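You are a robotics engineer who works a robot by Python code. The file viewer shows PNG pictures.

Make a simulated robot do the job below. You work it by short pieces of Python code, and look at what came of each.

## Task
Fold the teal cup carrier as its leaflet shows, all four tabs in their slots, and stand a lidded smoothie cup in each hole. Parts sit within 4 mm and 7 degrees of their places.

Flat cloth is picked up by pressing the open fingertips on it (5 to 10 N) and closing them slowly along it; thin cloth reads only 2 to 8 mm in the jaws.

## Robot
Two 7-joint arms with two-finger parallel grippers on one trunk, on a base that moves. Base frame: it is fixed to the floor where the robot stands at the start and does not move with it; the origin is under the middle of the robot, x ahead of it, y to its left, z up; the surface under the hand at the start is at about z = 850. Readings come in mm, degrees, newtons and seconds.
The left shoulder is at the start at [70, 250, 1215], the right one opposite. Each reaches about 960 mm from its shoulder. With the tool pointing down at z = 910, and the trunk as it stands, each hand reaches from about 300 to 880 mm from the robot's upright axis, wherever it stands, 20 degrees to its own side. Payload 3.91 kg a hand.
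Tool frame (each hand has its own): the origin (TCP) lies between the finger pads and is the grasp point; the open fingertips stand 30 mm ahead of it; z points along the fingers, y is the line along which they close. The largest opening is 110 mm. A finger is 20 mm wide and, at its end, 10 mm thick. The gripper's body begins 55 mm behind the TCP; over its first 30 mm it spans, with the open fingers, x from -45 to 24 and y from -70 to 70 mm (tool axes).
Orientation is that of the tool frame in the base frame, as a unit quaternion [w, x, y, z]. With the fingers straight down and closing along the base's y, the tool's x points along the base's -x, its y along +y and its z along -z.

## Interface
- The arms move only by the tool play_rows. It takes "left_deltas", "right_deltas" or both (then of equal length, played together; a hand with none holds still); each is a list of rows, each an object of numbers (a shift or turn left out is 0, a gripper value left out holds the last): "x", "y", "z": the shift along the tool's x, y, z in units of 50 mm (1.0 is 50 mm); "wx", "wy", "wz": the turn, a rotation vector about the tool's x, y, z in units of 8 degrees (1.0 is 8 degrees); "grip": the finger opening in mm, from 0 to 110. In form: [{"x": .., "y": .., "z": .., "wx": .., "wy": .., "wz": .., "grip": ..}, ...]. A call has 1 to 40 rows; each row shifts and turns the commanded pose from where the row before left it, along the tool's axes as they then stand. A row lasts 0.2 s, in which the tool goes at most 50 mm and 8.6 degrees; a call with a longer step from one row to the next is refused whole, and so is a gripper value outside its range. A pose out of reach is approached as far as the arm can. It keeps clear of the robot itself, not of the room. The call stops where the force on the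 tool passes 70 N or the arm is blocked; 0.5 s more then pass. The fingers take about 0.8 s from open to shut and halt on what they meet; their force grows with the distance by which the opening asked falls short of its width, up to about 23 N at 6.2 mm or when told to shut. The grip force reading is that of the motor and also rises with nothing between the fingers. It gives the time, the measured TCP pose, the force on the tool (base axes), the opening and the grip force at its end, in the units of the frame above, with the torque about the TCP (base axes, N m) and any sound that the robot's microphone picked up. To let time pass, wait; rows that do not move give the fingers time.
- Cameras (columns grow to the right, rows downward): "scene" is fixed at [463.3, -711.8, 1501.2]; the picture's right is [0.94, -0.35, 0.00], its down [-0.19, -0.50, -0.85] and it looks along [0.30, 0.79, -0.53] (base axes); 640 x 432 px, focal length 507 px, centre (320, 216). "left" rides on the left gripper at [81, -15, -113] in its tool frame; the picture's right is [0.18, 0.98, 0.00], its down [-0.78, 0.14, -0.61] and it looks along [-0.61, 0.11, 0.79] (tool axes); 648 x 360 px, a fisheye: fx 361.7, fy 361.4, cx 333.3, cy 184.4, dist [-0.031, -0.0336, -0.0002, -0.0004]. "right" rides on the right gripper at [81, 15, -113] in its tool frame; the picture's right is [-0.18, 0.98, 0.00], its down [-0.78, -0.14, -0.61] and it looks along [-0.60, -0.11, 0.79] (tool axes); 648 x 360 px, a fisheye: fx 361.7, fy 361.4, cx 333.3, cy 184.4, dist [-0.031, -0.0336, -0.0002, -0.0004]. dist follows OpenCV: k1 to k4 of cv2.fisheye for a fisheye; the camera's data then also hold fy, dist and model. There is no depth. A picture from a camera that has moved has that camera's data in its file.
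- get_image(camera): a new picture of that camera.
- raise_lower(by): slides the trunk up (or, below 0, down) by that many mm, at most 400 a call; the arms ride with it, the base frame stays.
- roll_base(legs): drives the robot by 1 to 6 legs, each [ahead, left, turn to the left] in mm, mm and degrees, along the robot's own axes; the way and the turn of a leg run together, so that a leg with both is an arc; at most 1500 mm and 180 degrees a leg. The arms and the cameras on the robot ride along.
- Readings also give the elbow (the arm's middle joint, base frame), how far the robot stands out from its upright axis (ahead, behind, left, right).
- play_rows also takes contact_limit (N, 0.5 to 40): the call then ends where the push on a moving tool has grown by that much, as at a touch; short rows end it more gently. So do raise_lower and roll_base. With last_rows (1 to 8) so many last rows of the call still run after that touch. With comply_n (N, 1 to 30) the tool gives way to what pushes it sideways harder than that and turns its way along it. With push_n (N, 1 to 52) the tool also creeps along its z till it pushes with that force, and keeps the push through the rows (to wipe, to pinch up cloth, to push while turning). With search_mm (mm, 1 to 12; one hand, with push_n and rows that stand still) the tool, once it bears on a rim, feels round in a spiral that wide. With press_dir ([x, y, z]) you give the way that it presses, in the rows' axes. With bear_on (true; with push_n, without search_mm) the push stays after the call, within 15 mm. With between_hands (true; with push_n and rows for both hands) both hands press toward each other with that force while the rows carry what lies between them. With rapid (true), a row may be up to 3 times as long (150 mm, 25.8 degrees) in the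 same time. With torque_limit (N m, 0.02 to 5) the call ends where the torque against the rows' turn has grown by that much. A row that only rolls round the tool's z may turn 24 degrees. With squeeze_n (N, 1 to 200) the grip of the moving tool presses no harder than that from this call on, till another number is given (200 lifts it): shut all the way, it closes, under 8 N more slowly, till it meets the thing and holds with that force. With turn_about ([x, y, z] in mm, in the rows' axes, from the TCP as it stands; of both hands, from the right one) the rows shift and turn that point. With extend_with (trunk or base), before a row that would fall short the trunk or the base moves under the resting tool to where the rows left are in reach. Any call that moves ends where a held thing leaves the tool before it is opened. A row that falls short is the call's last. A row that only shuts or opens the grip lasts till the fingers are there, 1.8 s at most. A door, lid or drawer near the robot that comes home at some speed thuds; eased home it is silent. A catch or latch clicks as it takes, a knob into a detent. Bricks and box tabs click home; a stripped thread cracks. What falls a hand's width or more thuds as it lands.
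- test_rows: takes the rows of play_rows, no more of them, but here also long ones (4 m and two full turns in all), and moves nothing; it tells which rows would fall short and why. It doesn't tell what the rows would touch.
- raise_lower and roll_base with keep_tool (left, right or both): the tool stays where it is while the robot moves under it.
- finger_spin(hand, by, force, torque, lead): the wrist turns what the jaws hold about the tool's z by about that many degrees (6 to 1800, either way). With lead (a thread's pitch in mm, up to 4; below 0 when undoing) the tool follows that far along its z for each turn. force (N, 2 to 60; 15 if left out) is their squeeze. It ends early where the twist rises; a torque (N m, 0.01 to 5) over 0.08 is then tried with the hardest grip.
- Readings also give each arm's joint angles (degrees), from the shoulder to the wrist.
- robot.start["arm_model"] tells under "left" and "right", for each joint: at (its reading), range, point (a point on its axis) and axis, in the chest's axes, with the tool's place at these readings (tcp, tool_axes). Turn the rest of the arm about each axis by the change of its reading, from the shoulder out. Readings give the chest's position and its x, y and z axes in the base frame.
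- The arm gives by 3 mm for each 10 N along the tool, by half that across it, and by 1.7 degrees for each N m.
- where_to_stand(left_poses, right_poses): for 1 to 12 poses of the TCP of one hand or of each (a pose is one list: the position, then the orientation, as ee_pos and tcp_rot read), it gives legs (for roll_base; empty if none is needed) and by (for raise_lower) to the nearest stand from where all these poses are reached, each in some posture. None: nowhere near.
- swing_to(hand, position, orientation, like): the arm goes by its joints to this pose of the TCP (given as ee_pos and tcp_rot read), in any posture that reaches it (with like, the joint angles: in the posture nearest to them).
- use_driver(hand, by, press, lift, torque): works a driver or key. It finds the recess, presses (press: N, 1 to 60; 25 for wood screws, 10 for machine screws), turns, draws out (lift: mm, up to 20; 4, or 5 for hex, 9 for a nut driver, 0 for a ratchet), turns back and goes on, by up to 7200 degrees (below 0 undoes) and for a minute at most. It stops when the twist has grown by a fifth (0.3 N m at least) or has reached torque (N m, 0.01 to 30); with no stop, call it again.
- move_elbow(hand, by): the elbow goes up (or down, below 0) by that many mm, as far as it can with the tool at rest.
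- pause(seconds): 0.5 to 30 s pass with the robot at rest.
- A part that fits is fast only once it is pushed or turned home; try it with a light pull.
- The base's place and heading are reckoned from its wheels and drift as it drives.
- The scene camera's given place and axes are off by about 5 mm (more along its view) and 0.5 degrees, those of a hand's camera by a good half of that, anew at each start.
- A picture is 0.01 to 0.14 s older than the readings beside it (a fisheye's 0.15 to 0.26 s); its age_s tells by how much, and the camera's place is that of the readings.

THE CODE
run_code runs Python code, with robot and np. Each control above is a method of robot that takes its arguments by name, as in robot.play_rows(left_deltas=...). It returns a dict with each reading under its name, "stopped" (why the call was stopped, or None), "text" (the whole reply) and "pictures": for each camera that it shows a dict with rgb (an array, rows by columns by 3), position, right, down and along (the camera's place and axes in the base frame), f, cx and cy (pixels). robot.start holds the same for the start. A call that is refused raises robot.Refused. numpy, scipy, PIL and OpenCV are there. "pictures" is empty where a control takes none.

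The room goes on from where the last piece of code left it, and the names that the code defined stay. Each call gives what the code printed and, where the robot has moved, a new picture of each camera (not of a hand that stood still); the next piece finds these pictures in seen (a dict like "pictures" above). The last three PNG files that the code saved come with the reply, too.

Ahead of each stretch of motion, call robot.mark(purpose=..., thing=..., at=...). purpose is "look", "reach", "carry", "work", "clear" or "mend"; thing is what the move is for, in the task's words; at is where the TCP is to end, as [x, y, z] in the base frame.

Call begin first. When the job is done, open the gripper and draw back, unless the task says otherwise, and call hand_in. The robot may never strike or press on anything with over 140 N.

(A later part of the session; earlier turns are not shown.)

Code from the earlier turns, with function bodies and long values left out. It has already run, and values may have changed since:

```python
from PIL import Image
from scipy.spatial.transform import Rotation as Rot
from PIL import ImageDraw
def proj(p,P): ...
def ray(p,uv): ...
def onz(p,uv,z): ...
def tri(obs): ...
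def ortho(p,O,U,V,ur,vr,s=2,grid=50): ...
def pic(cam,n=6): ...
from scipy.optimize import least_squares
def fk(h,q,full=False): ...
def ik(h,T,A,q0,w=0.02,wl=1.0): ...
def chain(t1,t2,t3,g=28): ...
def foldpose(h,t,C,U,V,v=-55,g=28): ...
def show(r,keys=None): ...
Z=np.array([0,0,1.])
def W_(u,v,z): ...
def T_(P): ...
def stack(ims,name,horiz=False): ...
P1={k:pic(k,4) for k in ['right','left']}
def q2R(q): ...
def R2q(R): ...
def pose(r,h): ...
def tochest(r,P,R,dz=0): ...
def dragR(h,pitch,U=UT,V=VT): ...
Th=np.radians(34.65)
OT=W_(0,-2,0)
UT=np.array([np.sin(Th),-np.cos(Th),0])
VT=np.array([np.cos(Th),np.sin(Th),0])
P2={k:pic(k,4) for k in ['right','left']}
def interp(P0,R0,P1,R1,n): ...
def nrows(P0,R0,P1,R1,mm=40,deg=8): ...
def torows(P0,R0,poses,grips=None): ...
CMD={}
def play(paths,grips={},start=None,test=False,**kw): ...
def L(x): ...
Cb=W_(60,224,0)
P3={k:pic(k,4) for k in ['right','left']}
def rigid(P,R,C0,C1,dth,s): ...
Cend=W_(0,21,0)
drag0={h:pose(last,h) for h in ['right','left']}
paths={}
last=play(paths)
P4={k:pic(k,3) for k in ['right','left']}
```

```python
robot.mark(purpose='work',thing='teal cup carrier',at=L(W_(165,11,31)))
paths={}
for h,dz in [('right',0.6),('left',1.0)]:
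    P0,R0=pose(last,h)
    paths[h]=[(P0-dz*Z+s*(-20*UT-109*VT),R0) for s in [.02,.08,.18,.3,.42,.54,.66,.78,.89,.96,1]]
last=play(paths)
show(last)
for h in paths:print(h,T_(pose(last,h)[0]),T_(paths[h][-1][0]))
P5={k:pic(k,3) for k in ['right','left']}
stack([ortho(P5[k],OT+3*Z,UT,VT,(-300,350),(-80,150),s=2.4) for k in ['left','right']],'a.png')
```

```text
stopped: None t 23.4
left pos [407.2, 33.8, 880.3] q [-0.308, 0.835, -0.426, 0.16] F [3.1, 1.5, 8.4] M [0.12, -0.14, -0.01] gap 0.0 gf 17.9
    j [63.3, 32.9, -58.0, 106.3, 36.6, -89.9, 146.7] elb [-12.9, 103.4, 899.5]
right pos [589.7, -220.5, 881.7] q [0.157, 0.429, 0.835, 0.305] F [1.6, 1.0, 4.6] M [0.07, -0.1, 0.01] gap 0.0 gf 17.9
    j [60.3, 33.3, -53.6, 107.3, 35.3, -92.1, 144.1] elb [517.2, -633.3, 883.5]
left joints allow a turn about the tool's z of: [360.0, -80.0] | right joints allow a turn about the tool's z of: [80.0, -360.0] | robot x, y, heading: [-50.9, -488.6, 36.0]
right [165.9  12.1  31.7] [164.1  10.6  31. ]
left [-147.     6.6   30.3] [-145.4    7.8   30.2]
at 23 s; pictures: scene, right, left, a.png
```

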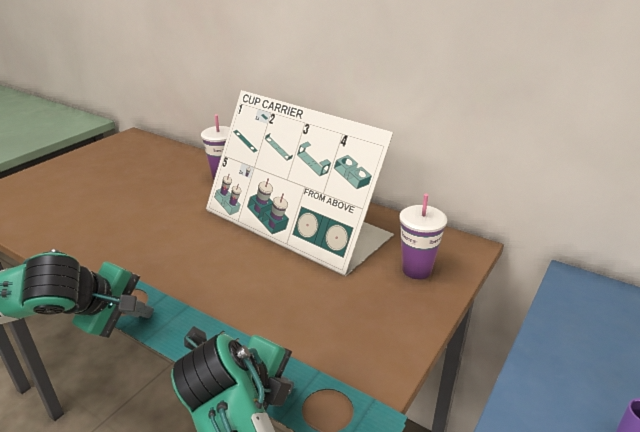

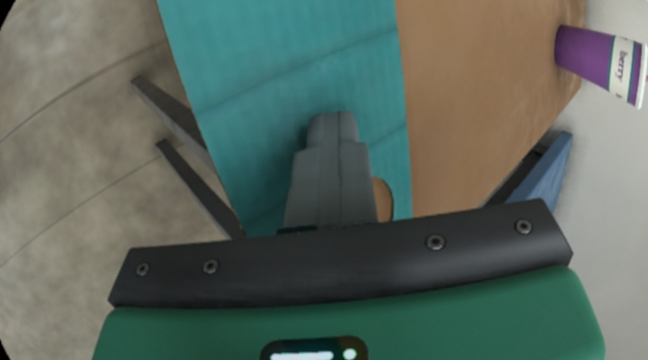

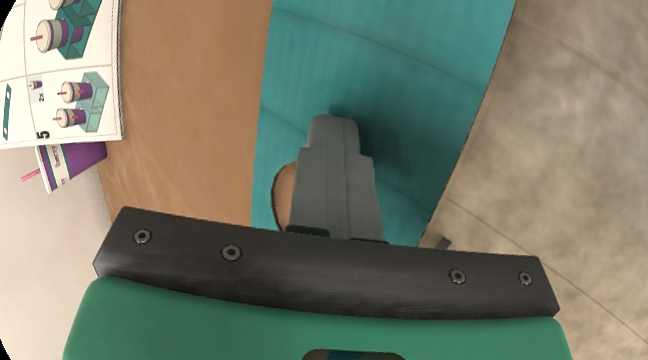

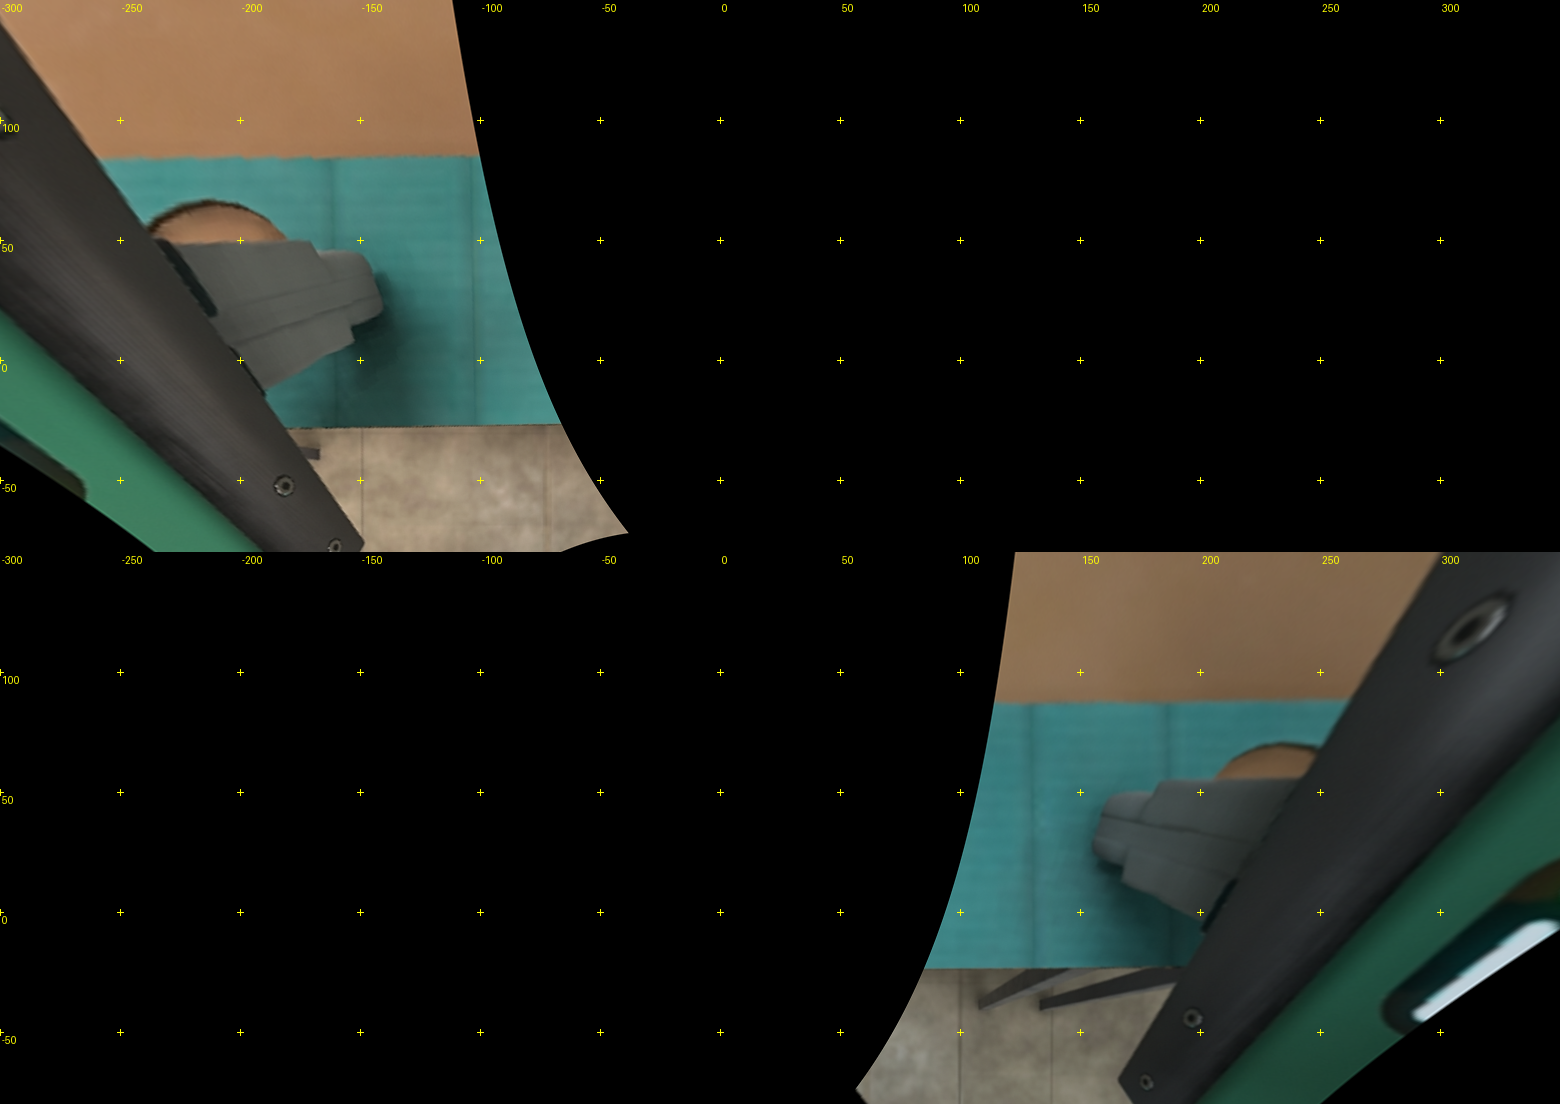

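```python
def crop(p,box,k=8,pts=None,lines=None,gain=1.0,grid=10):
    x0,y0,x1,y1=box
    a=np.clip(p['rgb'][y0:y1,x0:x1].astype(float)*gain,0,255).astype(np.uint8)
    I=Image.fromarray(a).resize((int((x1-x0)*k),int((y1-y0)*k)),Image.BICUBIC);d=ImageDraw.Draw(I)
    f=lambda uv:((uv[0]-x0+.5)*k,(uv[1]-y0+.5)*k)
    if grid:
        for x in range(-(-x0//grid)*grid,x1,grid):d.text((f((x,y0))[0]-8,8),str(x),fill=(255,255,0));d.line([f((x,y0))[0],0,f((x,y0))[0],7],fill=(255,255,0))
        for y in range(-(-y0//grid)*grid,y1,grid):d.text((9,f((x0,y))[1]-5),str(y),fill=(255,255,0));d.line([0,f((x0,y))[1],7,f((x0,y))[1]],fill=(255,255,0))
    for uv in (pts if pts is not None else []):
        x,y=f(uv);d.ellipse([x-2,y-2,x+2,y+2],fill=(255,0,0))
    for ln in (lines or []):
        d.line([f(uv) for uv in ln],fill=(255,0,0))
    return I
def camtool(r,p,h):
    P,R=pose(r,h);q=dict(p)
    q['position']=R.T@(np.asarray(p['position'])-P)
    for k in ['right','down','along']:q[k]=R.T@np.asarray(p[k])
    return q
np.set_printoptions(precision=3)
CT={h:camtool(last,P5[h],h) for h in ['left','right']}
ims=[]
for h in CT:
    c=CT[h];print(h,[c[k] for k in ['position','right','down','along']])
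    pts=[proj(c,[10,y,z]) for y in (-10,0,10) for z in (30,20,10,0,-10,-20,-30,-40)]
    a=crop(P5[h],(275,95,395,245),5,pts,gain=1.5)
    c0=dict(c);c0['rgb']=P1[h]['rgb']
    pts=[proj(c,[x,y,z]) for x in (10,-10) for y in (-55,55) for z in (30,20,10,0,-10,-20,-30,-40)]
    b=crop(c0,(130,90,250,240),5,pts,gain=1.5);d=crop(c0,(425,90,545,240),5,pts,gain=1.5)
    stack([b,a,d],h+'.png',True)
```

```text
left [array([  78.783,  -16.32 , -112.134]), array([ 0.178,  0.984, -0.004]), array([-0.777,  0.138, -0.614]), array([-0.604,  0.112,  0.789])]
right [array([  81.605,   14.937, -112.258]), array([-0.178,  0.984,  0.002]), array([-0.776, -0.139, -0.616]), array([-0.606, -0.111,  0.788])]
at 23 s; pictures: left.png, right.png
```

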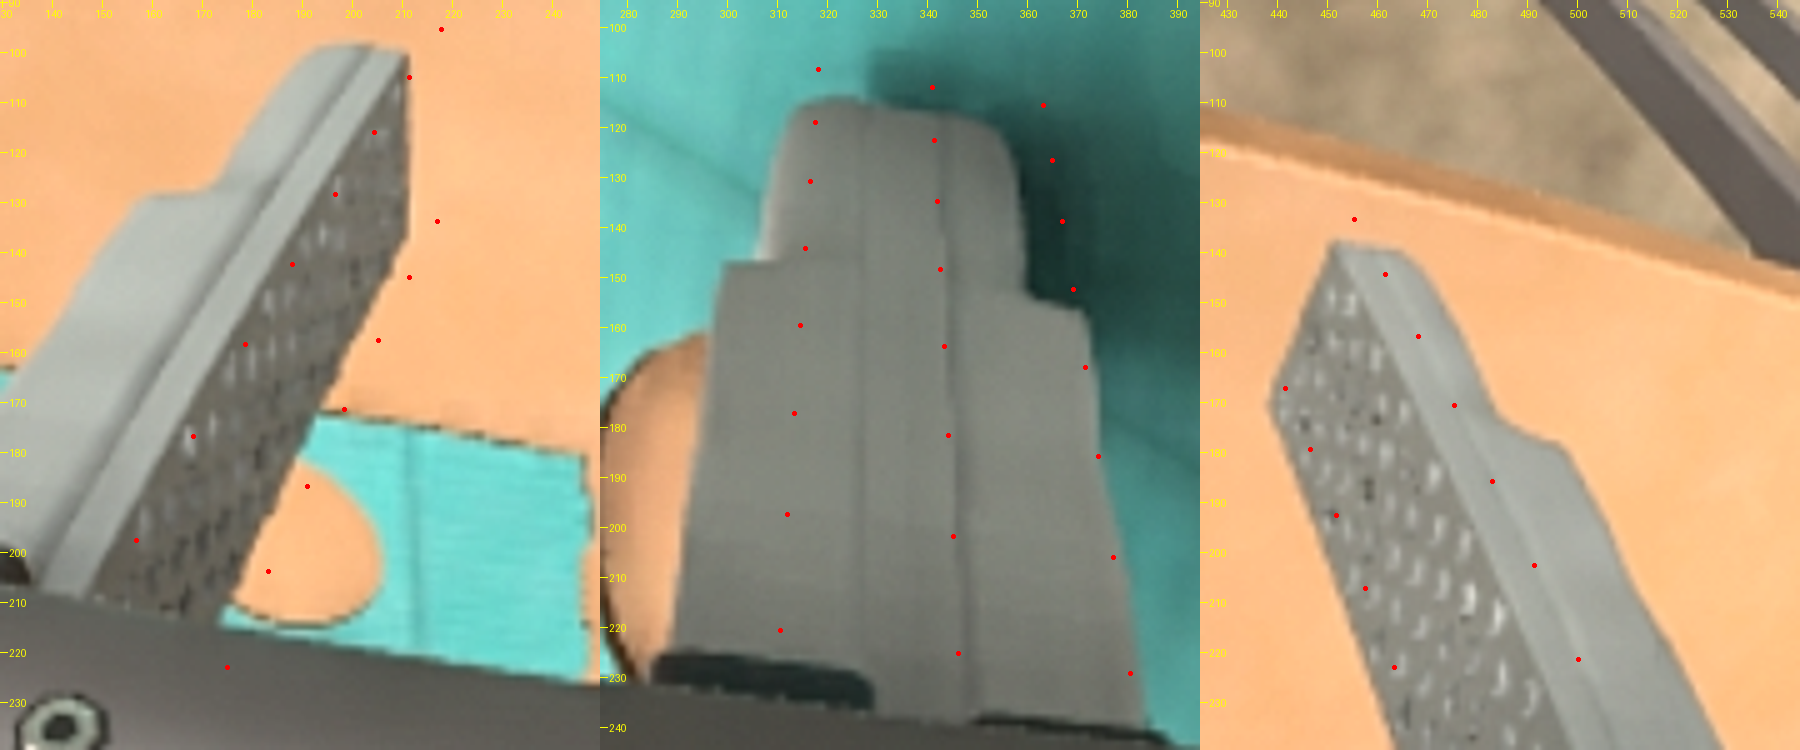

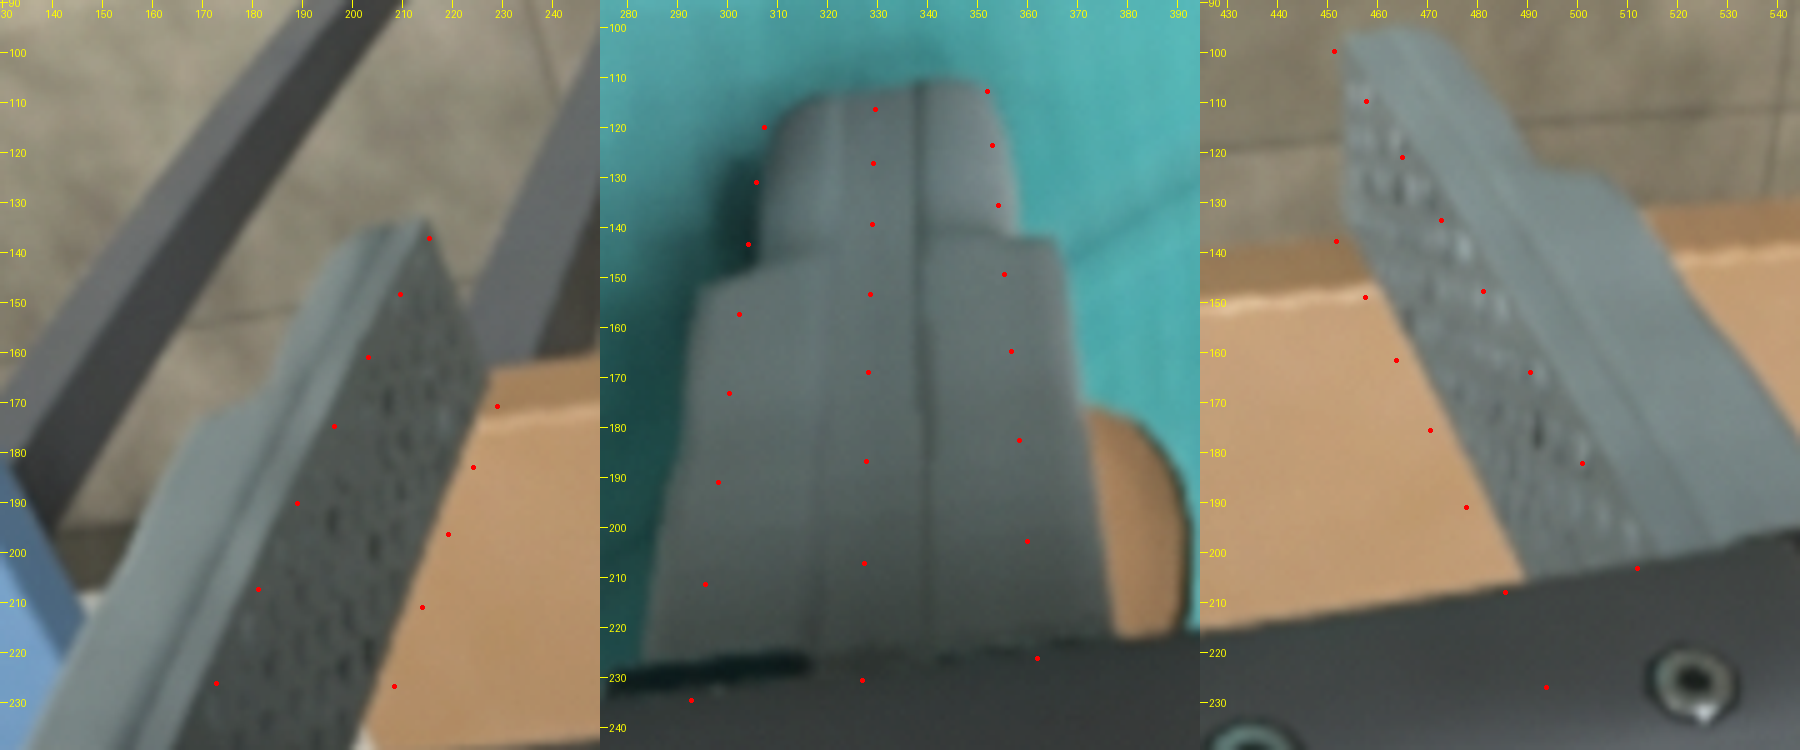

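```python
def orth(M):u,s,vt=np.linalg.svd(M);return u@vt
def camR(p):return orth(np.array([p['right'],p['down'],p['along']]).T)
MR={'left':orth(np.array([[.179,.984,-.002],[-.777,.140,-.614],[-.604,.111,.789]]).T),'right':orth(np.array([[-.179,.984,.002],[-.777,-.140,-.614],[-.604,-.111,.789]]).T)}
MP={'left':np.array([81,-15,-113.]),'right':np.array([81,15,-113.])}
def handfromcam(p,h):
    R=camR(p)@MR[h].T;return np.asarray(p['position'])-R@MP[h],R
feat={'left':dict(pts=[((10,-55,30),(211.3,100.3)),((-10,-55,30),(211.2,136.7)),((10,55,30),(451,137.7)),((-10,55,30),(438.2,170)),((10,0,30),(335.2,116.3))],
   lns=[((10,-55),(147.5,209)),((-10,-55),(173.5,214)),((10,55),(497,238)),((-10,55),(463,240)),((10,0),(337.5,230))]),
 'right':dict(pts=[((10,-55,30),(214.5,133.3)),((-10,-55,30),(228,166)),((10,55,30),(452.5,96.5)),((-10,55,30),(453,133.5)),((10,0,30),(330.4,112))],
   lns=[((10,-55),(163,240)),((-10,-55),(201,240)),((10,55),(516,201)),((-10,55),(489.5,205.5)),((10,0),(328.6,215))])}
def mkcam(base,P,R):
    q=dict(base);q['position']=P;q['right'],q['down'],q['along']=R.T;return q
def lineres(c,A,B,uv):
    D=ray(c,uv);n=np.cross(np.asarray(A)-c['position'],np.asarray(B)-c['position']);return 361*D@n/np.linalg.norm(n)
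CAL={}
for h in feat:
    def f(x):
        c=mkcam(P5[h],MP[h]+x[:3],Rot.from_rotvec(np.radians(x[3:6])).as_matrix()@MR[h])
        r=[]
        for X,uv in feat[h]['pts']:r+=list((proj(c,X)-uv)/.7)
        for X,uv in feat[h]['lns']:r.append(lineres(c,[*X,0],[*X,30],uv)/.7)
        return np.r_[r,x[:3]/2,x[3:6]/.3]
    r=least_squares(f,np.zeros(6));CAL[h]=r.x
    print(h,r.x,'\n',r.fun[:15]*.7)
def cal(p,h):
    P,R=handfromcam(p,h);x=CAL[h]
    return mkcam(p,P+R@(MP[h]+x[:3]),R@Rot.from_rotvec(np.radians(x[3:6])).as_matrix()@MR[h])
for h in feat:
    for nm,PP in [('P2',P2),('P3',P3),('P4',P4),('P5',P5)]:print(h,nm,T_(handfromcam(PP[h],h)[0]))
stack([ortho(cal(PP[k],k),OT+3*Z,UT,VT,(-300,420),vr,s=2.4) for PP,vr in [(P2,(150,300)),(P3,(150,300)),(P5,(-50,100))] for k in ['left','right']],'a.png')
```

```text
left [-0.001  0.771  3.01  -0.141 -0.299 -0.016] 
 [ 0.462 -0.93   0.319  0.962  0.024 -0.536 -0.988  1.079 -0.014 -0.302  0.556 -1.045 -1.263  0.9    0.465]
right [-1.463 -1.098  0.903 -0.    -0.156 -0.284] 
 [ 0.329 -0.522  0.31   0.845  0.194 -0.756 -0.024  0.521 -0.313 -0.179 -0.226 -0.249 -0.748  1.016  0.486]
left P2 [-89.751 174.163 274.312]
left P3 [-95.516 211.193  40.484]
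left P4 [-126.057  115.888   29.85 ]
left P5 [-149.286    7.989   30.441]
right P2 [230.706 189.91  273.594]
right P3 [214.697 221.574  42.013]
right P4 [182.877 121.23   30.824]
right P5 [165.583  12.436  31.225]
at 23 s; pictures: none, as the robot has not moved
```

```python
r=robot.get_image(camera='left');print(r['text']);print(r.keys())
print(T_(handfromcam(r['pictures']['left'],'left')[0]))
print(T_(handfromcam(seen['left'],'left')[0]),T_(pose(last,'left')[0]))
def both(PP,vr):
    a=ortho(cal(PP['left'],'left'),OT+3*Z,UT,VT,(-300,0),vr,s=2.4);b=ortho(cal(PP['right'],'right'),OT+3*Z,UT,VT,(100,420),vr,s=2.4)
    W=Image.new('RGB',(a.width+b.width,a.height));W.paste(a,(0,0));W.paste(b,(a.width,0));return W
stack([both(P2,(150,300)),both(P3,(150,300)),both(P5,(-50,100))],'d.png')
```

```text
taken
dict_keys(['stopped', 'text', 'taken', 'pictures'])
[-149.286    7.989   30.441]
[-149.286    7.989   30.441] [-147.012    6.583   30.3  ]
at 23 s; pictures: d.png
```

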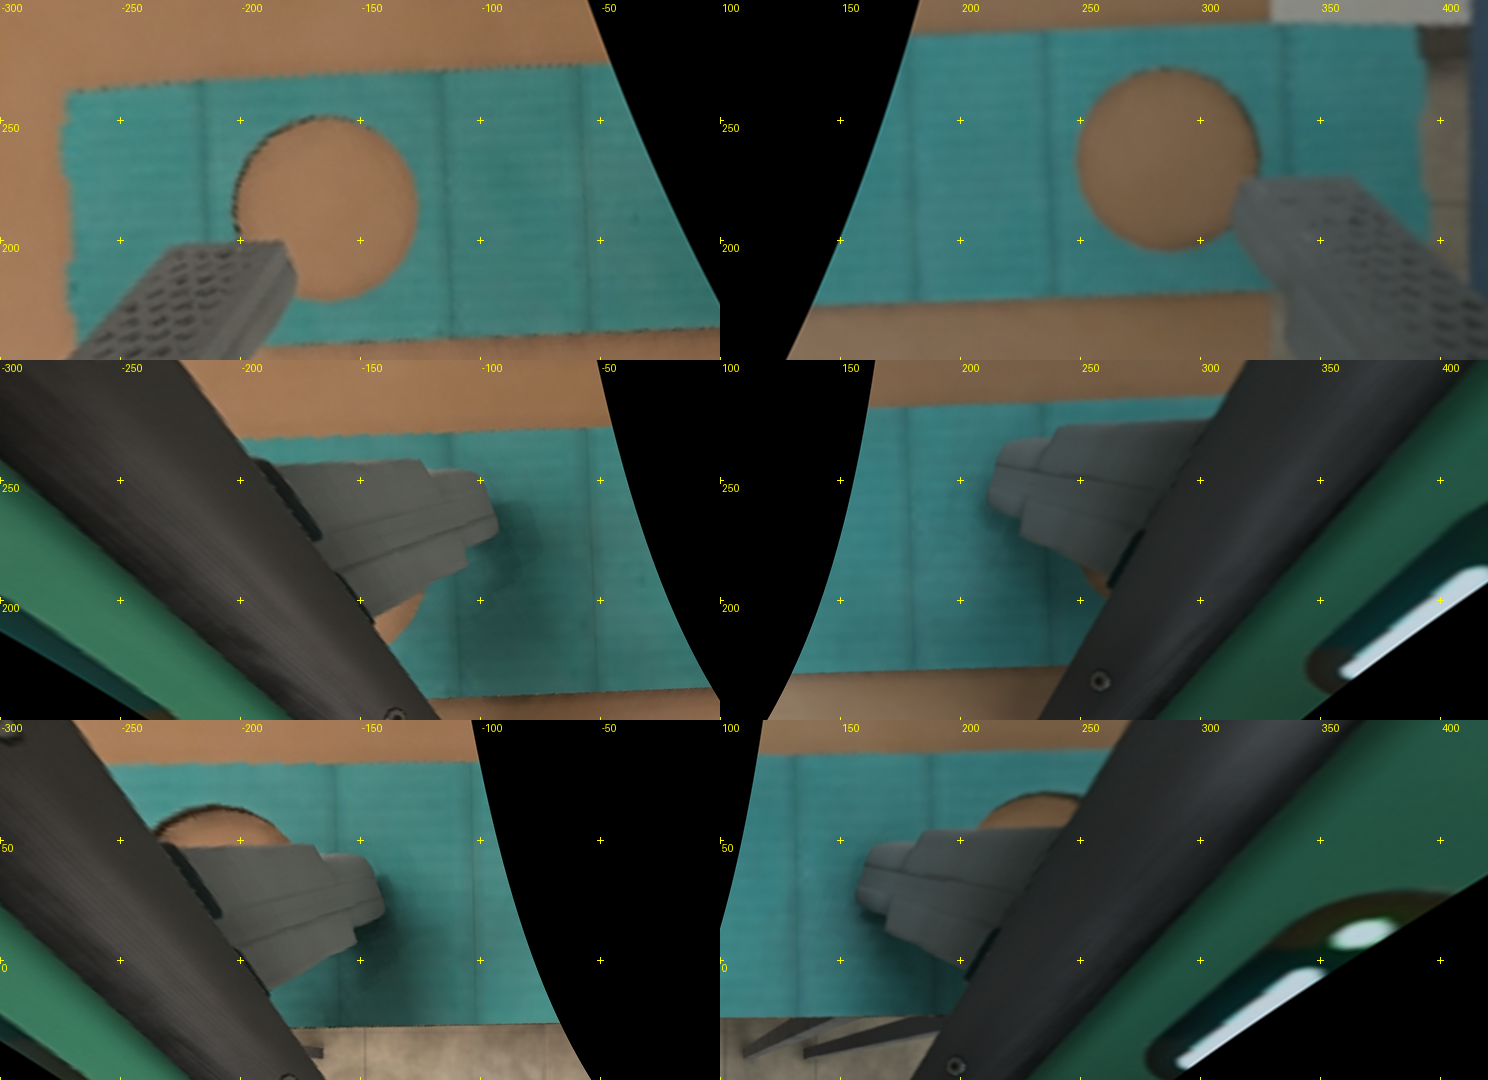

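```python
Tb=Th+np.radians(0.55);UB=np.array([np.sin(Tb),-np.cos(Tb),0]);VB=np.array([np.cos(Tb),np.sin(Tb),0])
Cb=W_(15,23.5,0)
paths={};start={}
for h,dz in [('right',1.2),('left',2.2)]:
    P0,R0=pose(last,h);P0=P0-dz*Z;start[h]=(P0,R0)
    paths[h]=[(P0-3*VT,R0),(P0-6.5*VT,R0),(P0-6.5*VT,R0)]
last=play(paths,start=start)
robot.mark(purpose='reach',thing='end flaps of the cup carrier',at=L(Cb+303*UB-55*VB+2*Z))
paths={}
for h,sg in [('right',1),('left',-1)]:
    P0,R0=CMD[h]
    ps=[(P0+12*Z,R0)]
    paths[h]=ps+interp(*ps[-1],Cb+sg*285*UB-85*VB+48*Z,dragR(h,25,UB,VB),6)
last=play(paths,{h:[0,5,12,20,26,26,26] for h in paths},start=dict(CMD))
show(last)
P6={k:pic(k,4) for k in ['right','left']}
def rep(PP):
    for h in PP:
        if h!='scene':print(h,'read',T_(pose(last,h)[0]),'cam',T_(handfromcam(PP[h],h)[0]),'cmd',T_(CMD[h][0]),'rot err',np.degrees(Rot.from_matrix(handfromcam(PP[h],h)[1]@CMD[h][1].T).as_rotvec())@np.array([UT,VT,Z]).T)
rep(P6)
stack([ortho(cal(P6['left'],'left'),OT+3*Z,UT,VT,(-350,-150),(-60,110),s=4,grid=20),ortho(cal(P6['right'],'right'),OT+3*Z,UT,VT,(180,380),(-60,110),s=4,grid=20)],'a.png',True)
```

```text
stopped: None t 26.6
left pos [282.4, 93.2, 900.3] q [-0.473, 0.752, -0.388, 0.245] F [0.0, -0.2, -0.1] M [0.01, -0.01, -0.01] gap 26.2 gf 0.1
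    j [49.4, 58.0, -53.1, 127.8, 17.8, -70.1, 154.2] elb [-197.1, 128.0, 906.3]
right pos [608.3, -369.3, 895.4] q [0.244, 0.389, 0.751, 0.474] F [0.1, -1.1, 0.0] M [0.03, 0.04, 0.01] gap 26.2 gf 0.0
    j [43.1, 60.8, -47.1, 129.1, 17.5, -69.1, 153.6] elb [473.0, -834.1, 904.5]
left joints allow a turn about the tool's z of: [360.0, -90.0] | right joints allow a turn about the tool's z of: [90.0, -360.0] | robot x, y, heading: [-50.9, -488.5, 36.0]
right read [298.932 -57.172  45.4  ] cam [299.107 -56.105  46.676] cmd [300.803 -58.76   48.   ] rot err [-0.557  0.026 -0.051]
left read [-266.834  -62.31    50.3  ] cam [-267.99  -63.34   50.68] cmd [-269.171  -64.232   48.   ] rot err [-0.619  0.177  0.218]
at 27 s; pictures: scene, right, left, a.png
```

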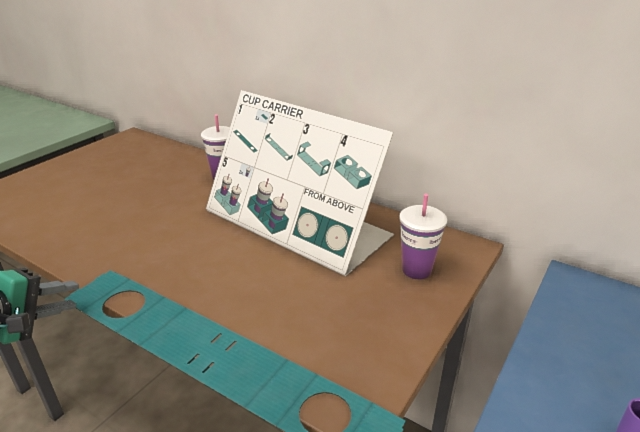

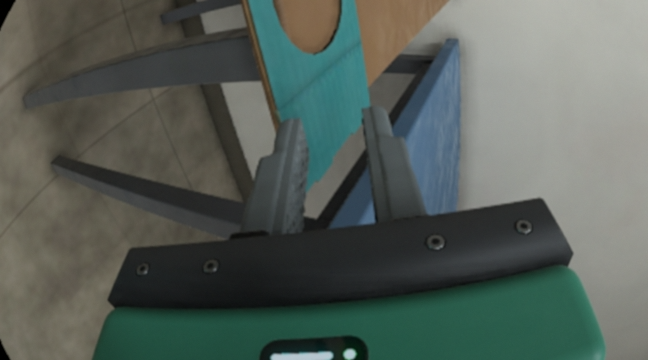

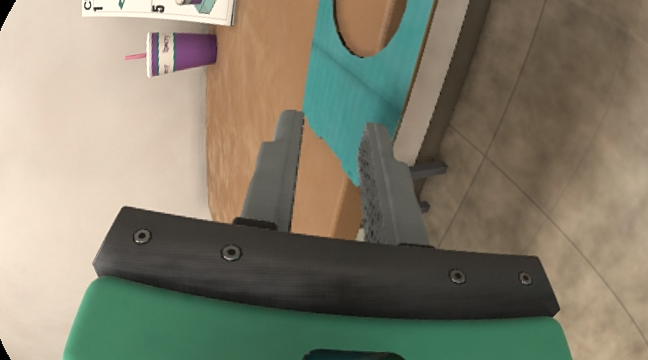

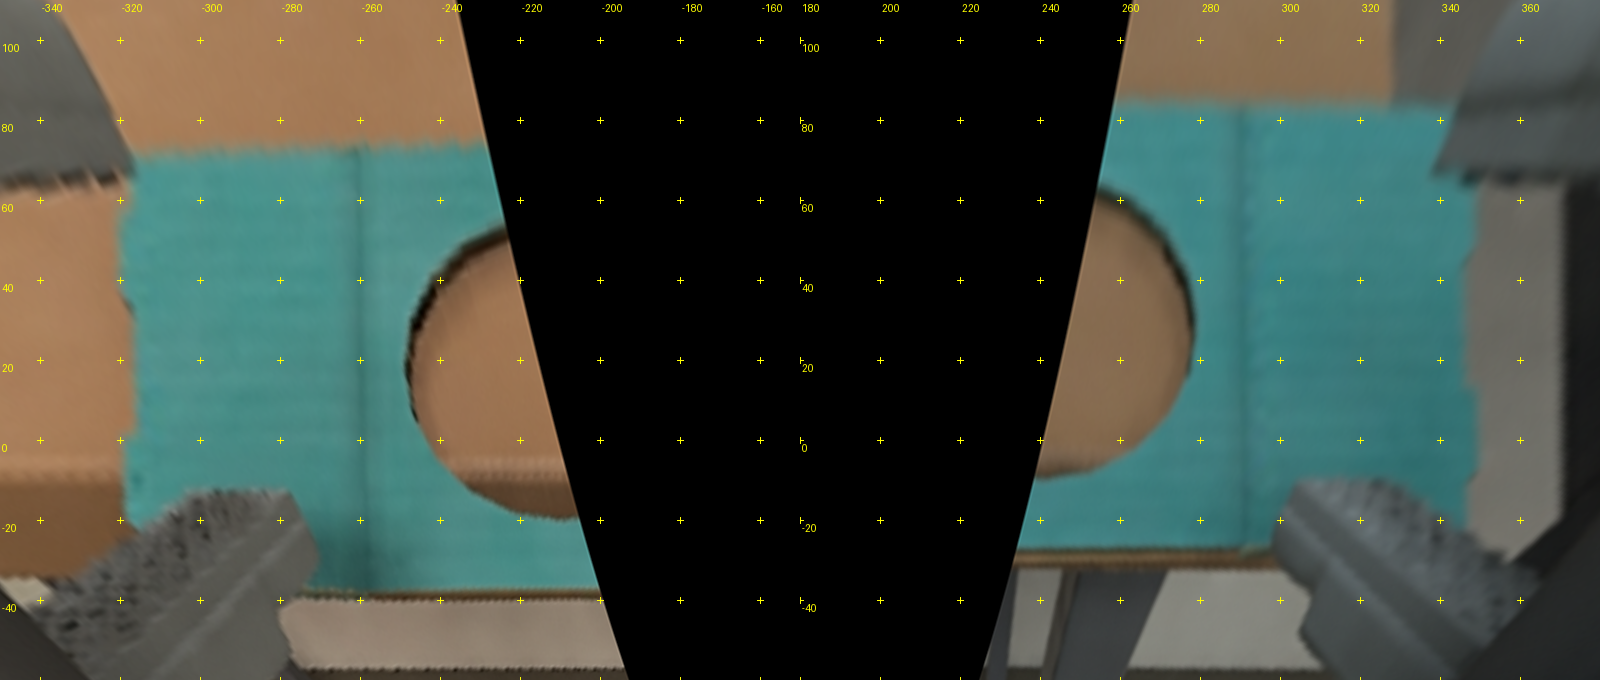

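```python
def est(h,PP=None):
    P,R=pose(last,h)
    p=(PP or {}).get(h) or robot.get_image(camera=h)['pictures'][h]
    P2_,R2_=handfromcam(p,h)
    return (P+P2_)/2,orth(R+R2_)
Tb=Th+np.radians(0.9);UB=np.array([np.sin(Tb),-np.cos(Tb),0]);VB=np.array([np.cos(Tb),np.sin(Tb),0])
G=33
tgt={'left':W_(-259-G,-39.5,1.8),'right':W_(291.2+G,-38.5,1.8)}
paths={};start={}
for h in tgt:
    start[h]=est(h,P6)
    mid=(tgt[h]-42*VB+8*Z,dragR(h,4,UB,VB))
    paths[h]=interp(*start[h],*mid,4)+[(tgt[h]-30*VB+1*Z,dragR(h,0,UB,VB)),(tgt[h]-14*VB,dragR(h,0,UB,VB)),(tgt[h]-4*VB,dragR(h,0,UB,VB))]
last=play(paths,{h:20 for h in paths},start=start)
show(last)
P7={k:pic(k,4) for k in ['right','left']}
rep(P7)
stack([crop(P7[h],(250,0,420,240),4,gain=1.3) for h in ['left','right']],'a.png',True)
```

```text
stopped: None t 29.0
left pos [283.7, 123.5, 849.3] q [-0.628, 0.629, -0.325, 0.324] F [-0.3, -0.6, -0.2] M [0.0, -0.02, -0.01] gap 20.1 gf 0.1
    j [15.8, 45.8, -29.8, 119.9, -25.7, -43.8, 159.4] elb [-231.0, 39.6, 773.6]
right pos [632.6, -382.1, 852.8] q [0.326, 0.323, 0.628, 0.629] F [-0.4, -0.3, -0.2] M [0.0, 0.01, 0.0] gap 20.3 gf 0.0
    j [9.5, 46.9, -22.7, 122.2, -24.8, -42.1, 158.1] elb [370.7, -840.5, 773.0]
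left joints allow a turn about the tool's z of: [360.0, -110.0] | right joints allow a turn about the tool's z of: [110.0, -360.0] | robot x, y, heading: [-50.9, -488.6, 36.0]
right read [323.278 -44.459   2.8  ] cam [324.495 -43.819   3.247] cmd [324.263 -42.5     1.8  ] rot err [ 0.347 -0.113 -0.231]
left read [-291.021  -44.014   -0.7  ] cam [-291.651  -44.446   -2.234] cmd [-291.937  -43.5      1.8  ] rot err [-0.078  0.013 -0.027]
at 29 s; pictures: scene, right, left, a.png
```

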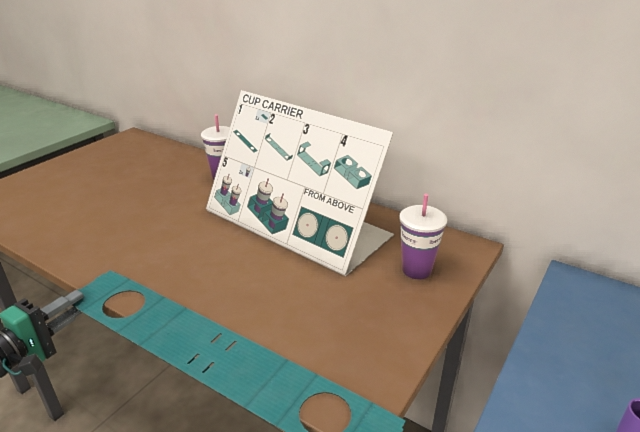

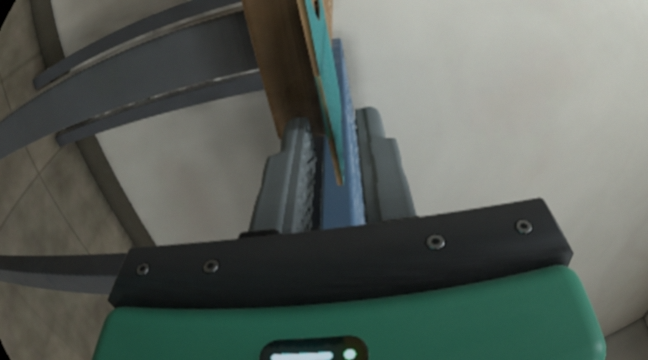

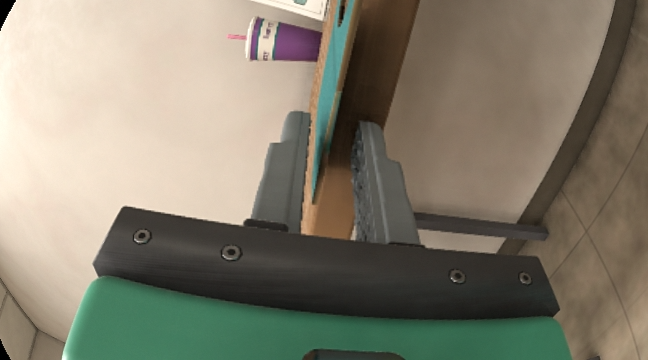

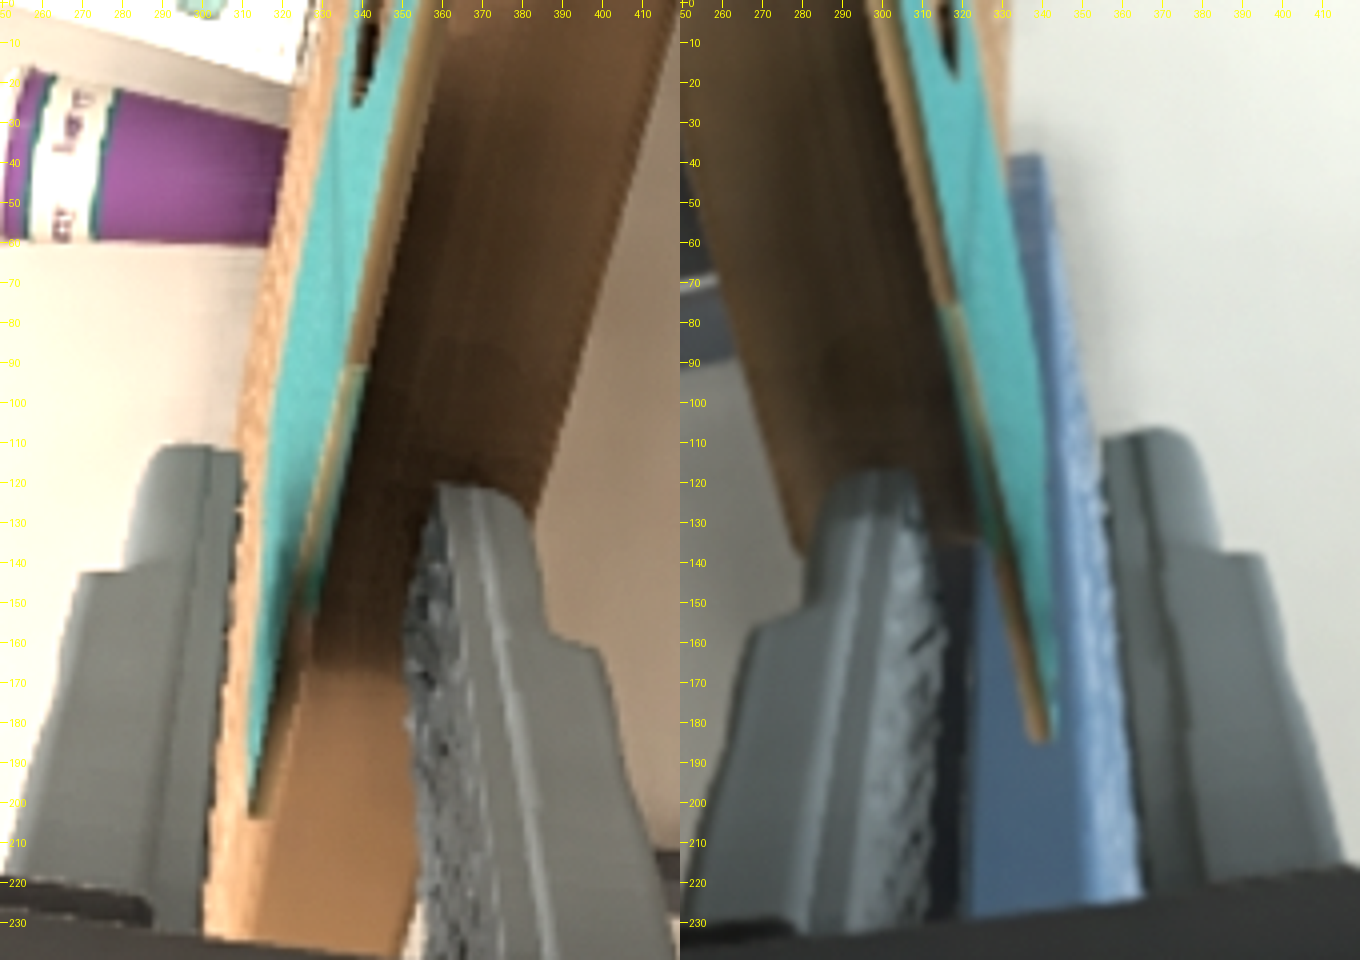

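```python
def onplane(p,uv,O,N):
    D=ray(p,uv);o=np.asarray(p['position']);return o+D*((np.asarray(O)-o)@N)/(D@N)
for h,v,uvs in [('left',-37.5,[(356,0),(338.3,90),(314.5,203)]),('right',-27,[(299,0),(317,75),(339,184)])]:
    c=cal(P7[h],h);P,R=handfromcam(P7[h],h)
    for uv in uvs:
        X=onplane(c,uv,W_(0,v,0),VT);print(h,T_(X),R.T@(X-P))
```

```text
left [-226.681  -37.5      1.437] [65.067 -3.695  5.95 ]
left [-259.48  -37.5     0.95] [32.272 -3.201  6.451]
left [-312.948  -37.5      1.223] [-21.19   -3.462   7.265]
right [261.463 -27.      1.761] [62.835 -1.463 17.544]
right [291.586 -27.      2.488] [32.713 -0.796 17.197]
right [344.09  -27.      2.183] [-19.787  -1.205  16.582]
at 29 s; pictures: none, as the robot has not moved
```

```python
def act(h):
    return handfromcam(robot.get_image(camera=h)['pictures'][h],h)
paths={};start={}
for h,dv,dz in [('left',5,3.6),('right',5.5,-0.8)]:
    start[h]=act(h);P,R=start[h]
    Pn=P+dv*VB+dz*Z;Rn=dragR(h,0,UB,VB)
    paths[h]=[(Pn,Rn)]*3
last=play(paths,{h:[14,8,8] for h in paths},start=start)
show(last)
print([T_(act(h)[0]) for h in paths])
last=robot.play_rows(left_deltas=[{'grip':0}],right_deltas=[{'grip':0}])
show(last)
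P8={k:pic(k,4) for k in ['right','left']}
rep(P8)
```

```text
stopped: None t 29.9
left pos [287.5, 129.2, 852.1] q [-0.628, 0.629, -0.325, 0.324] F [-0.7, 0.6, 0.0] M [0.0, 0.03, -0.03] gap 8.2 gf 0.0
    j [16.3, 44.7, -29.0, 119.1, -24.4, -43.1, 157.6] elb [-226.4, 35.1, 770.5]
right pos [638.5, -380.3, 851.1] q [0.325, 0.324, 0.628, 0.629] F [0.1, 0.4, 0.2] M [0.0, 0.0, -0.02] gap 7.6 gf 0.1
    j [9.7, 45.4, -21.9, 121.1, -24.1, -41.1, 156.2] elb [369.8, -836.2, 765.4]
left joints allow a turn about the tool's z of: [360.0, -110.0] | right joints allow a turn about the tool's z of: [110.0, -360.0] | robot x, y, heading: [-50.9, -488.5, 36.0]
[array([-292.937,  -36.415,    2.531]), array([324.855, -37.65 ,   1.555])]
stopped: None t 30.6
left pos [287.2, 129.0, 852.2] q [-0.628, 0.629, -0.325, 0.324] F [-0.6, 0.0, 0.0] M [0.05, -0.08, -0.26] gap 2.1 gf 23.2
    j [16.2, 44.7, -28.9, 119.1, -24.4, -43.2, 157.6] elb [-226.4, 35.1, 770.5]
right pos [638.8, -379.9, 851.3] q [0.325, 0.324, 0.628, 0.628] F [1.1, -1.6, 0.1] M [0.0, 0.02, 0.22] gap 2.1 gf 22.8
    j [9.8, 45.4, -22.0, 121.1, -23.9, -41.2, 156.1] elb [367.8, -832.6, 768.5]
left joints allow a turn about the tool's z of: [360.0, -110.0] | right joints allow a turn about the tool's z of: [110.0, -360.0] | robot x, y, heading: [-50.9, -488.5, 36.0]
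right read [324.993 -38.108   1.3  ] cam [324.687 -37.195   1.658] cmd [324.409 -38.319   2.447] rot err [ 0.093 -0.197 -0.329]
left read [-293.555  -38.007    2.2  ] cam [-292.853  -36.783    2.558] cmd [-291.729  -39.447    1.366] rot err [-0.155  0.041 -0.088]
at 31 s; pictures: scene, right, left
```

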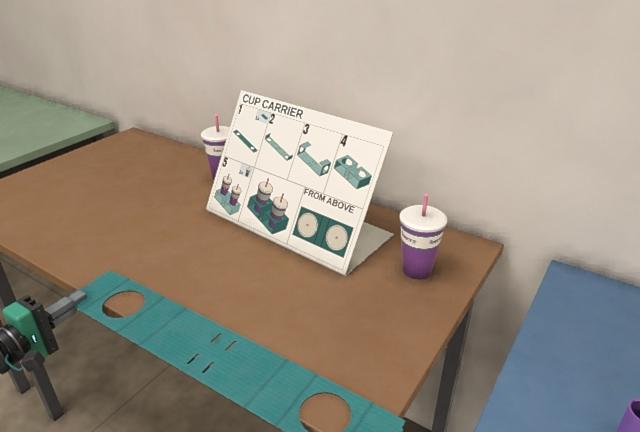

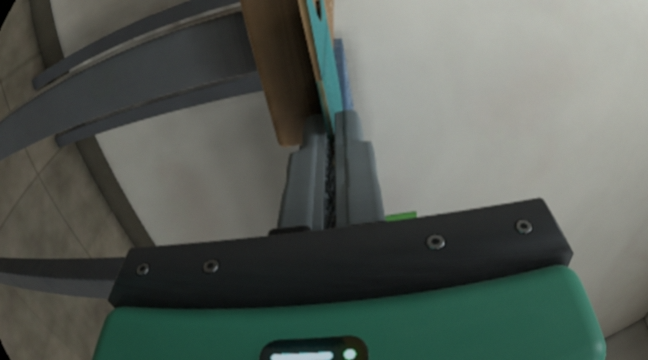

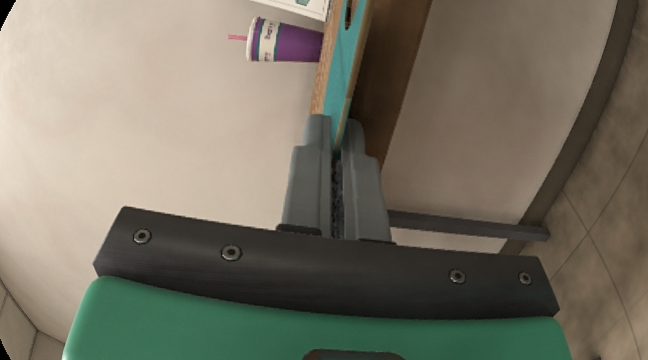

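```python
LB,LW,LT=117.,58.3,100.1
Tb=Th+np.radians(0.95);UB=np.array([np.sin(Tb),-np.cos(Tb),0]);VB=np.array([np.cos(Tb),np.sin(Tb),0])
Cb=W_(16.05,23.2,1.6)
def Eframe(h,t,C):return foldpose(h,t,C,UB,VB,v=0,g=0)
REL={}
for h in ['left','right']:
    P,R=handfromcam(P8[h],h);Pe,Re=Eframe(h,(0,0,0),Cb)
    REL[h]=(Re.T@(P-Pe),Re.T@R);print(h,REL[h][0],np.degrees(Rot.from_matrix(REL[h][1]).as_rotvec()))
def hp(h,t,C):
    Pe,Re=Eframe(h,t,C);return Pe+Re@REL[h][0],Re@REL[h][1]
# keep the card in the jaws' mid-plane
for h in REL:
    CMD[h]=handfromcam(P8[h],h);REL[h][0][1]=0
def ft(r):
    A=np.array([UB,VB,Z])
    for h in ['left','right']:print(h,'F(uvz)',A@np.array(r[h+'_wrist_force']),'M',A@np.array(r[h+'_wrist_torque']),'gap',r[h+'_finger_gap'])
full={h:[hp(h,(0,0,a),Cb) for a in range(15,91,15)]+[hp(h,(0,a,90),Cb+45*VB) for a in range(15,91,15)]+[hp(h,(a,90,90),Cb+45*VB) for a in range(15,91,15)] for h in REL}
for h in REL:print(h,play({h:full[h]},start=dict(CMD),test=True)['text'])
robot.mark(purpose='work',thing='end flaps of the cup carrier',at=L(hp('right',(0,0,90),Cb+45*VB)[0]))
paths={h:[hp(h,(0,0,a),Cb+1.0*Z) for a in [3,9,16,23,30,37,42,45,45,45,45]] for h in REL}
last=play(paths,start=dict(CMD))
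show(last);ft(last)
P9={k:pic(k,2) for k in ['right','left']};rep(P9)
```

```text
left [-34.455  -0.958 -54.853] [-0.154  0.138  0.044]
right [-32.194   0.058 -65.504] [-0.089 -0.379 -0.198]
left every row is in reach
right every row is in reach
stopped: None t 32.9
left pos [293.8, 120.5, 876.6] q [0.705, -0.456, 0.539, -0.062] F [0.2, -3.4, 0.3] M [-0.2, -0.1, 0.0] gap 2.4 gf 22.7
    j [26.6, 51.7, -40.8, 121.1, -24.3, -49.8, 121.5] elb [-219.2, 78.1, 820.5]
right pos [631.6, -372.2, 874.8] q [0.54, 0.058, 0.702, 0.46] F [-0.7, 2.2, 2.2] M [0.29, 0.06, -0.25] gap 2.1 gf 23.2
    j [19.6, 54.1, -34.2, 123.1, -25.3, -48.1, 122.3] elb [414.9, -844.4, 822.3]
left joints allow a turn about the tool's z of: [350.0, -150.0] | right joints allow a turn about the tool's z of: [150.0, -330.0] | robot x, y, heading: [-50.9, -488.6, 36.0]
left F(uvz) [ 2.881 -1.817  0.3  ] M [-0.035 -0.221  0.   ] gap 2.4
right F(uvz) [-2.196  0.712  2.2  ] M [ 0.12   0.271 -0.25 ] gap 2.1
right read [314.565 -39.653  24.8  ] cam [314.356 -38.376  25.671] cmd [315.259 -37.352  25.364] rot err [0.228 0.467 0.277]
left read [-282.81   -37.411   26.6  ] cam [-282.943  -37.475   27.948] cmd [-282.763  -36.616   26.963] rot err [ 0.433 -0.256 -0.276]
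at 33 s; pictures: scene, right, left
```

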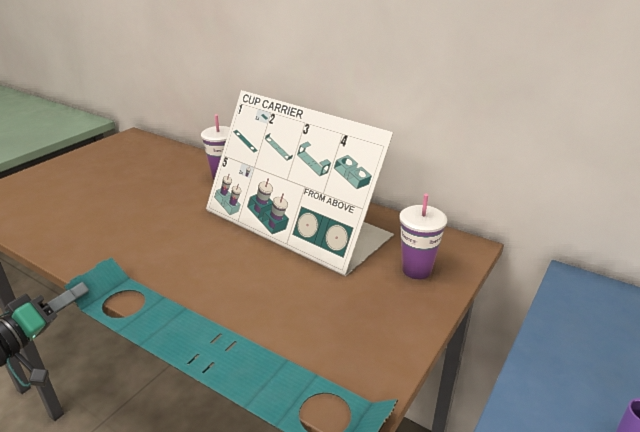

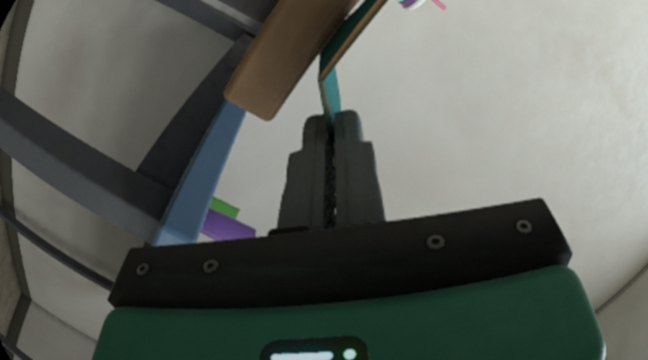

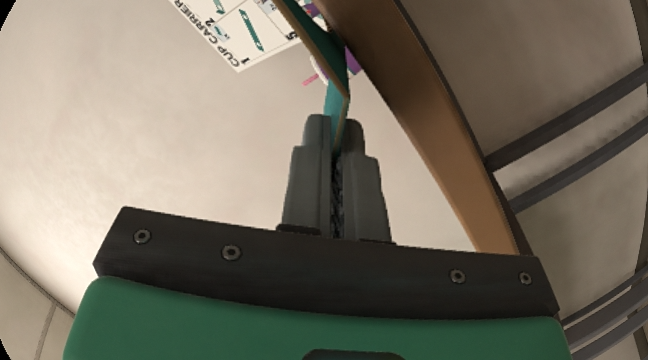

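```python
def creaseM(r,h,t):
    P,R=pose(r,h);F=np.array(r[h+'_wrist_force']);M=np.array(r[h+'_wrist_torque'])
    rr=R@(REL[h][1].T@(-REL[h][0]))/1000
    sg=1 if h=='right' else -1
    return sg*((M-np.cross(rr,F))@VB)
def hp2(h,t,C,du=0,dz=0):
    P,R=hp(h,t,C);sg=1 if h=='right' else -1
    return P+sg*du*UB+dz*Z,R
print([creaseM(last,h,None) for h in REL])
seq=[(49,2),(55,8),(62,17),(69,27),(76,36),(82,42),(87,45),(90,46),(90,46),(90,46),(90,46)]
paths={h:[hp2(h,(0,0,a),Cb+s*VB,-0.4,1.0) for a,s in seq] for h in REL}
last=play(paths,start=dict(CMD))
Cb=Cb+46*VB
show(last);ft(last);print([creaseM(last,h,None) for h in REL])
P9={k:pic(k,2) for k in ['right','left']};rep(P9)
```

```text
[np.float64(0.14450240416095336), np.float64(0.17005416013233254)]
stopped: None t 35.2
left pos [346.4, 127.4, 887.3] q [0.675, -0.217, 0.673, 0.213] F [1.8, -2.4, 0.7] M [-0.14, -0.09, -0.02] gap 2.2 gf 22.9
    j [43.7, 50.7, -56.9, 114.4, -23.0, -53.2, 82.9] elb [-169.4, 110.8, 861.2]
right pos [656.5, -327.5, 886.4] q [0.674, -0.216, 0.672, 0.221] F [-2.2, 1.4, 3.2] M [0.13, 0.14, -0.09] gap 2.1 gf 22.5
    j [37.9, 54.5, -51.7, 116.9, -24.0, -51.6, 83.6] elb [465.2, -808.1, 860.1]
left joints allow a turn about the tool's z of: [310.0, -190.0] | right joints allow a turn about the tool's z of: [190.0, -300.0] | robot x, y, heading: [-50.9, -488.6, 36.0]
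left F(uvz) [2.999 0.066 0.7  ] M [-0.008 -0.166 -0.02 ] gap 2.2
right F(uvz) [-2.419 -0.974  3.2  ] M [-0.038  0.187 -0.09 ] gap 2.1
[np.float64(0.06303293394978193), np.float64(0.1070423955228973)]
right read [291.95    6.245  36.4  ] cam [290.605   6.847  34.527] cmd [291.336   8.258  34.794] rot err [-0.015  0.63   0.24 ]
left read [-258.58     9.783   37.3  ] cam [-258.149   11.012   38.902] cmd [-258.765    9.789   37.055] rot err [ 0.281 -0.309 -0.587]
at 35 s; pictures: scene, right, left
```

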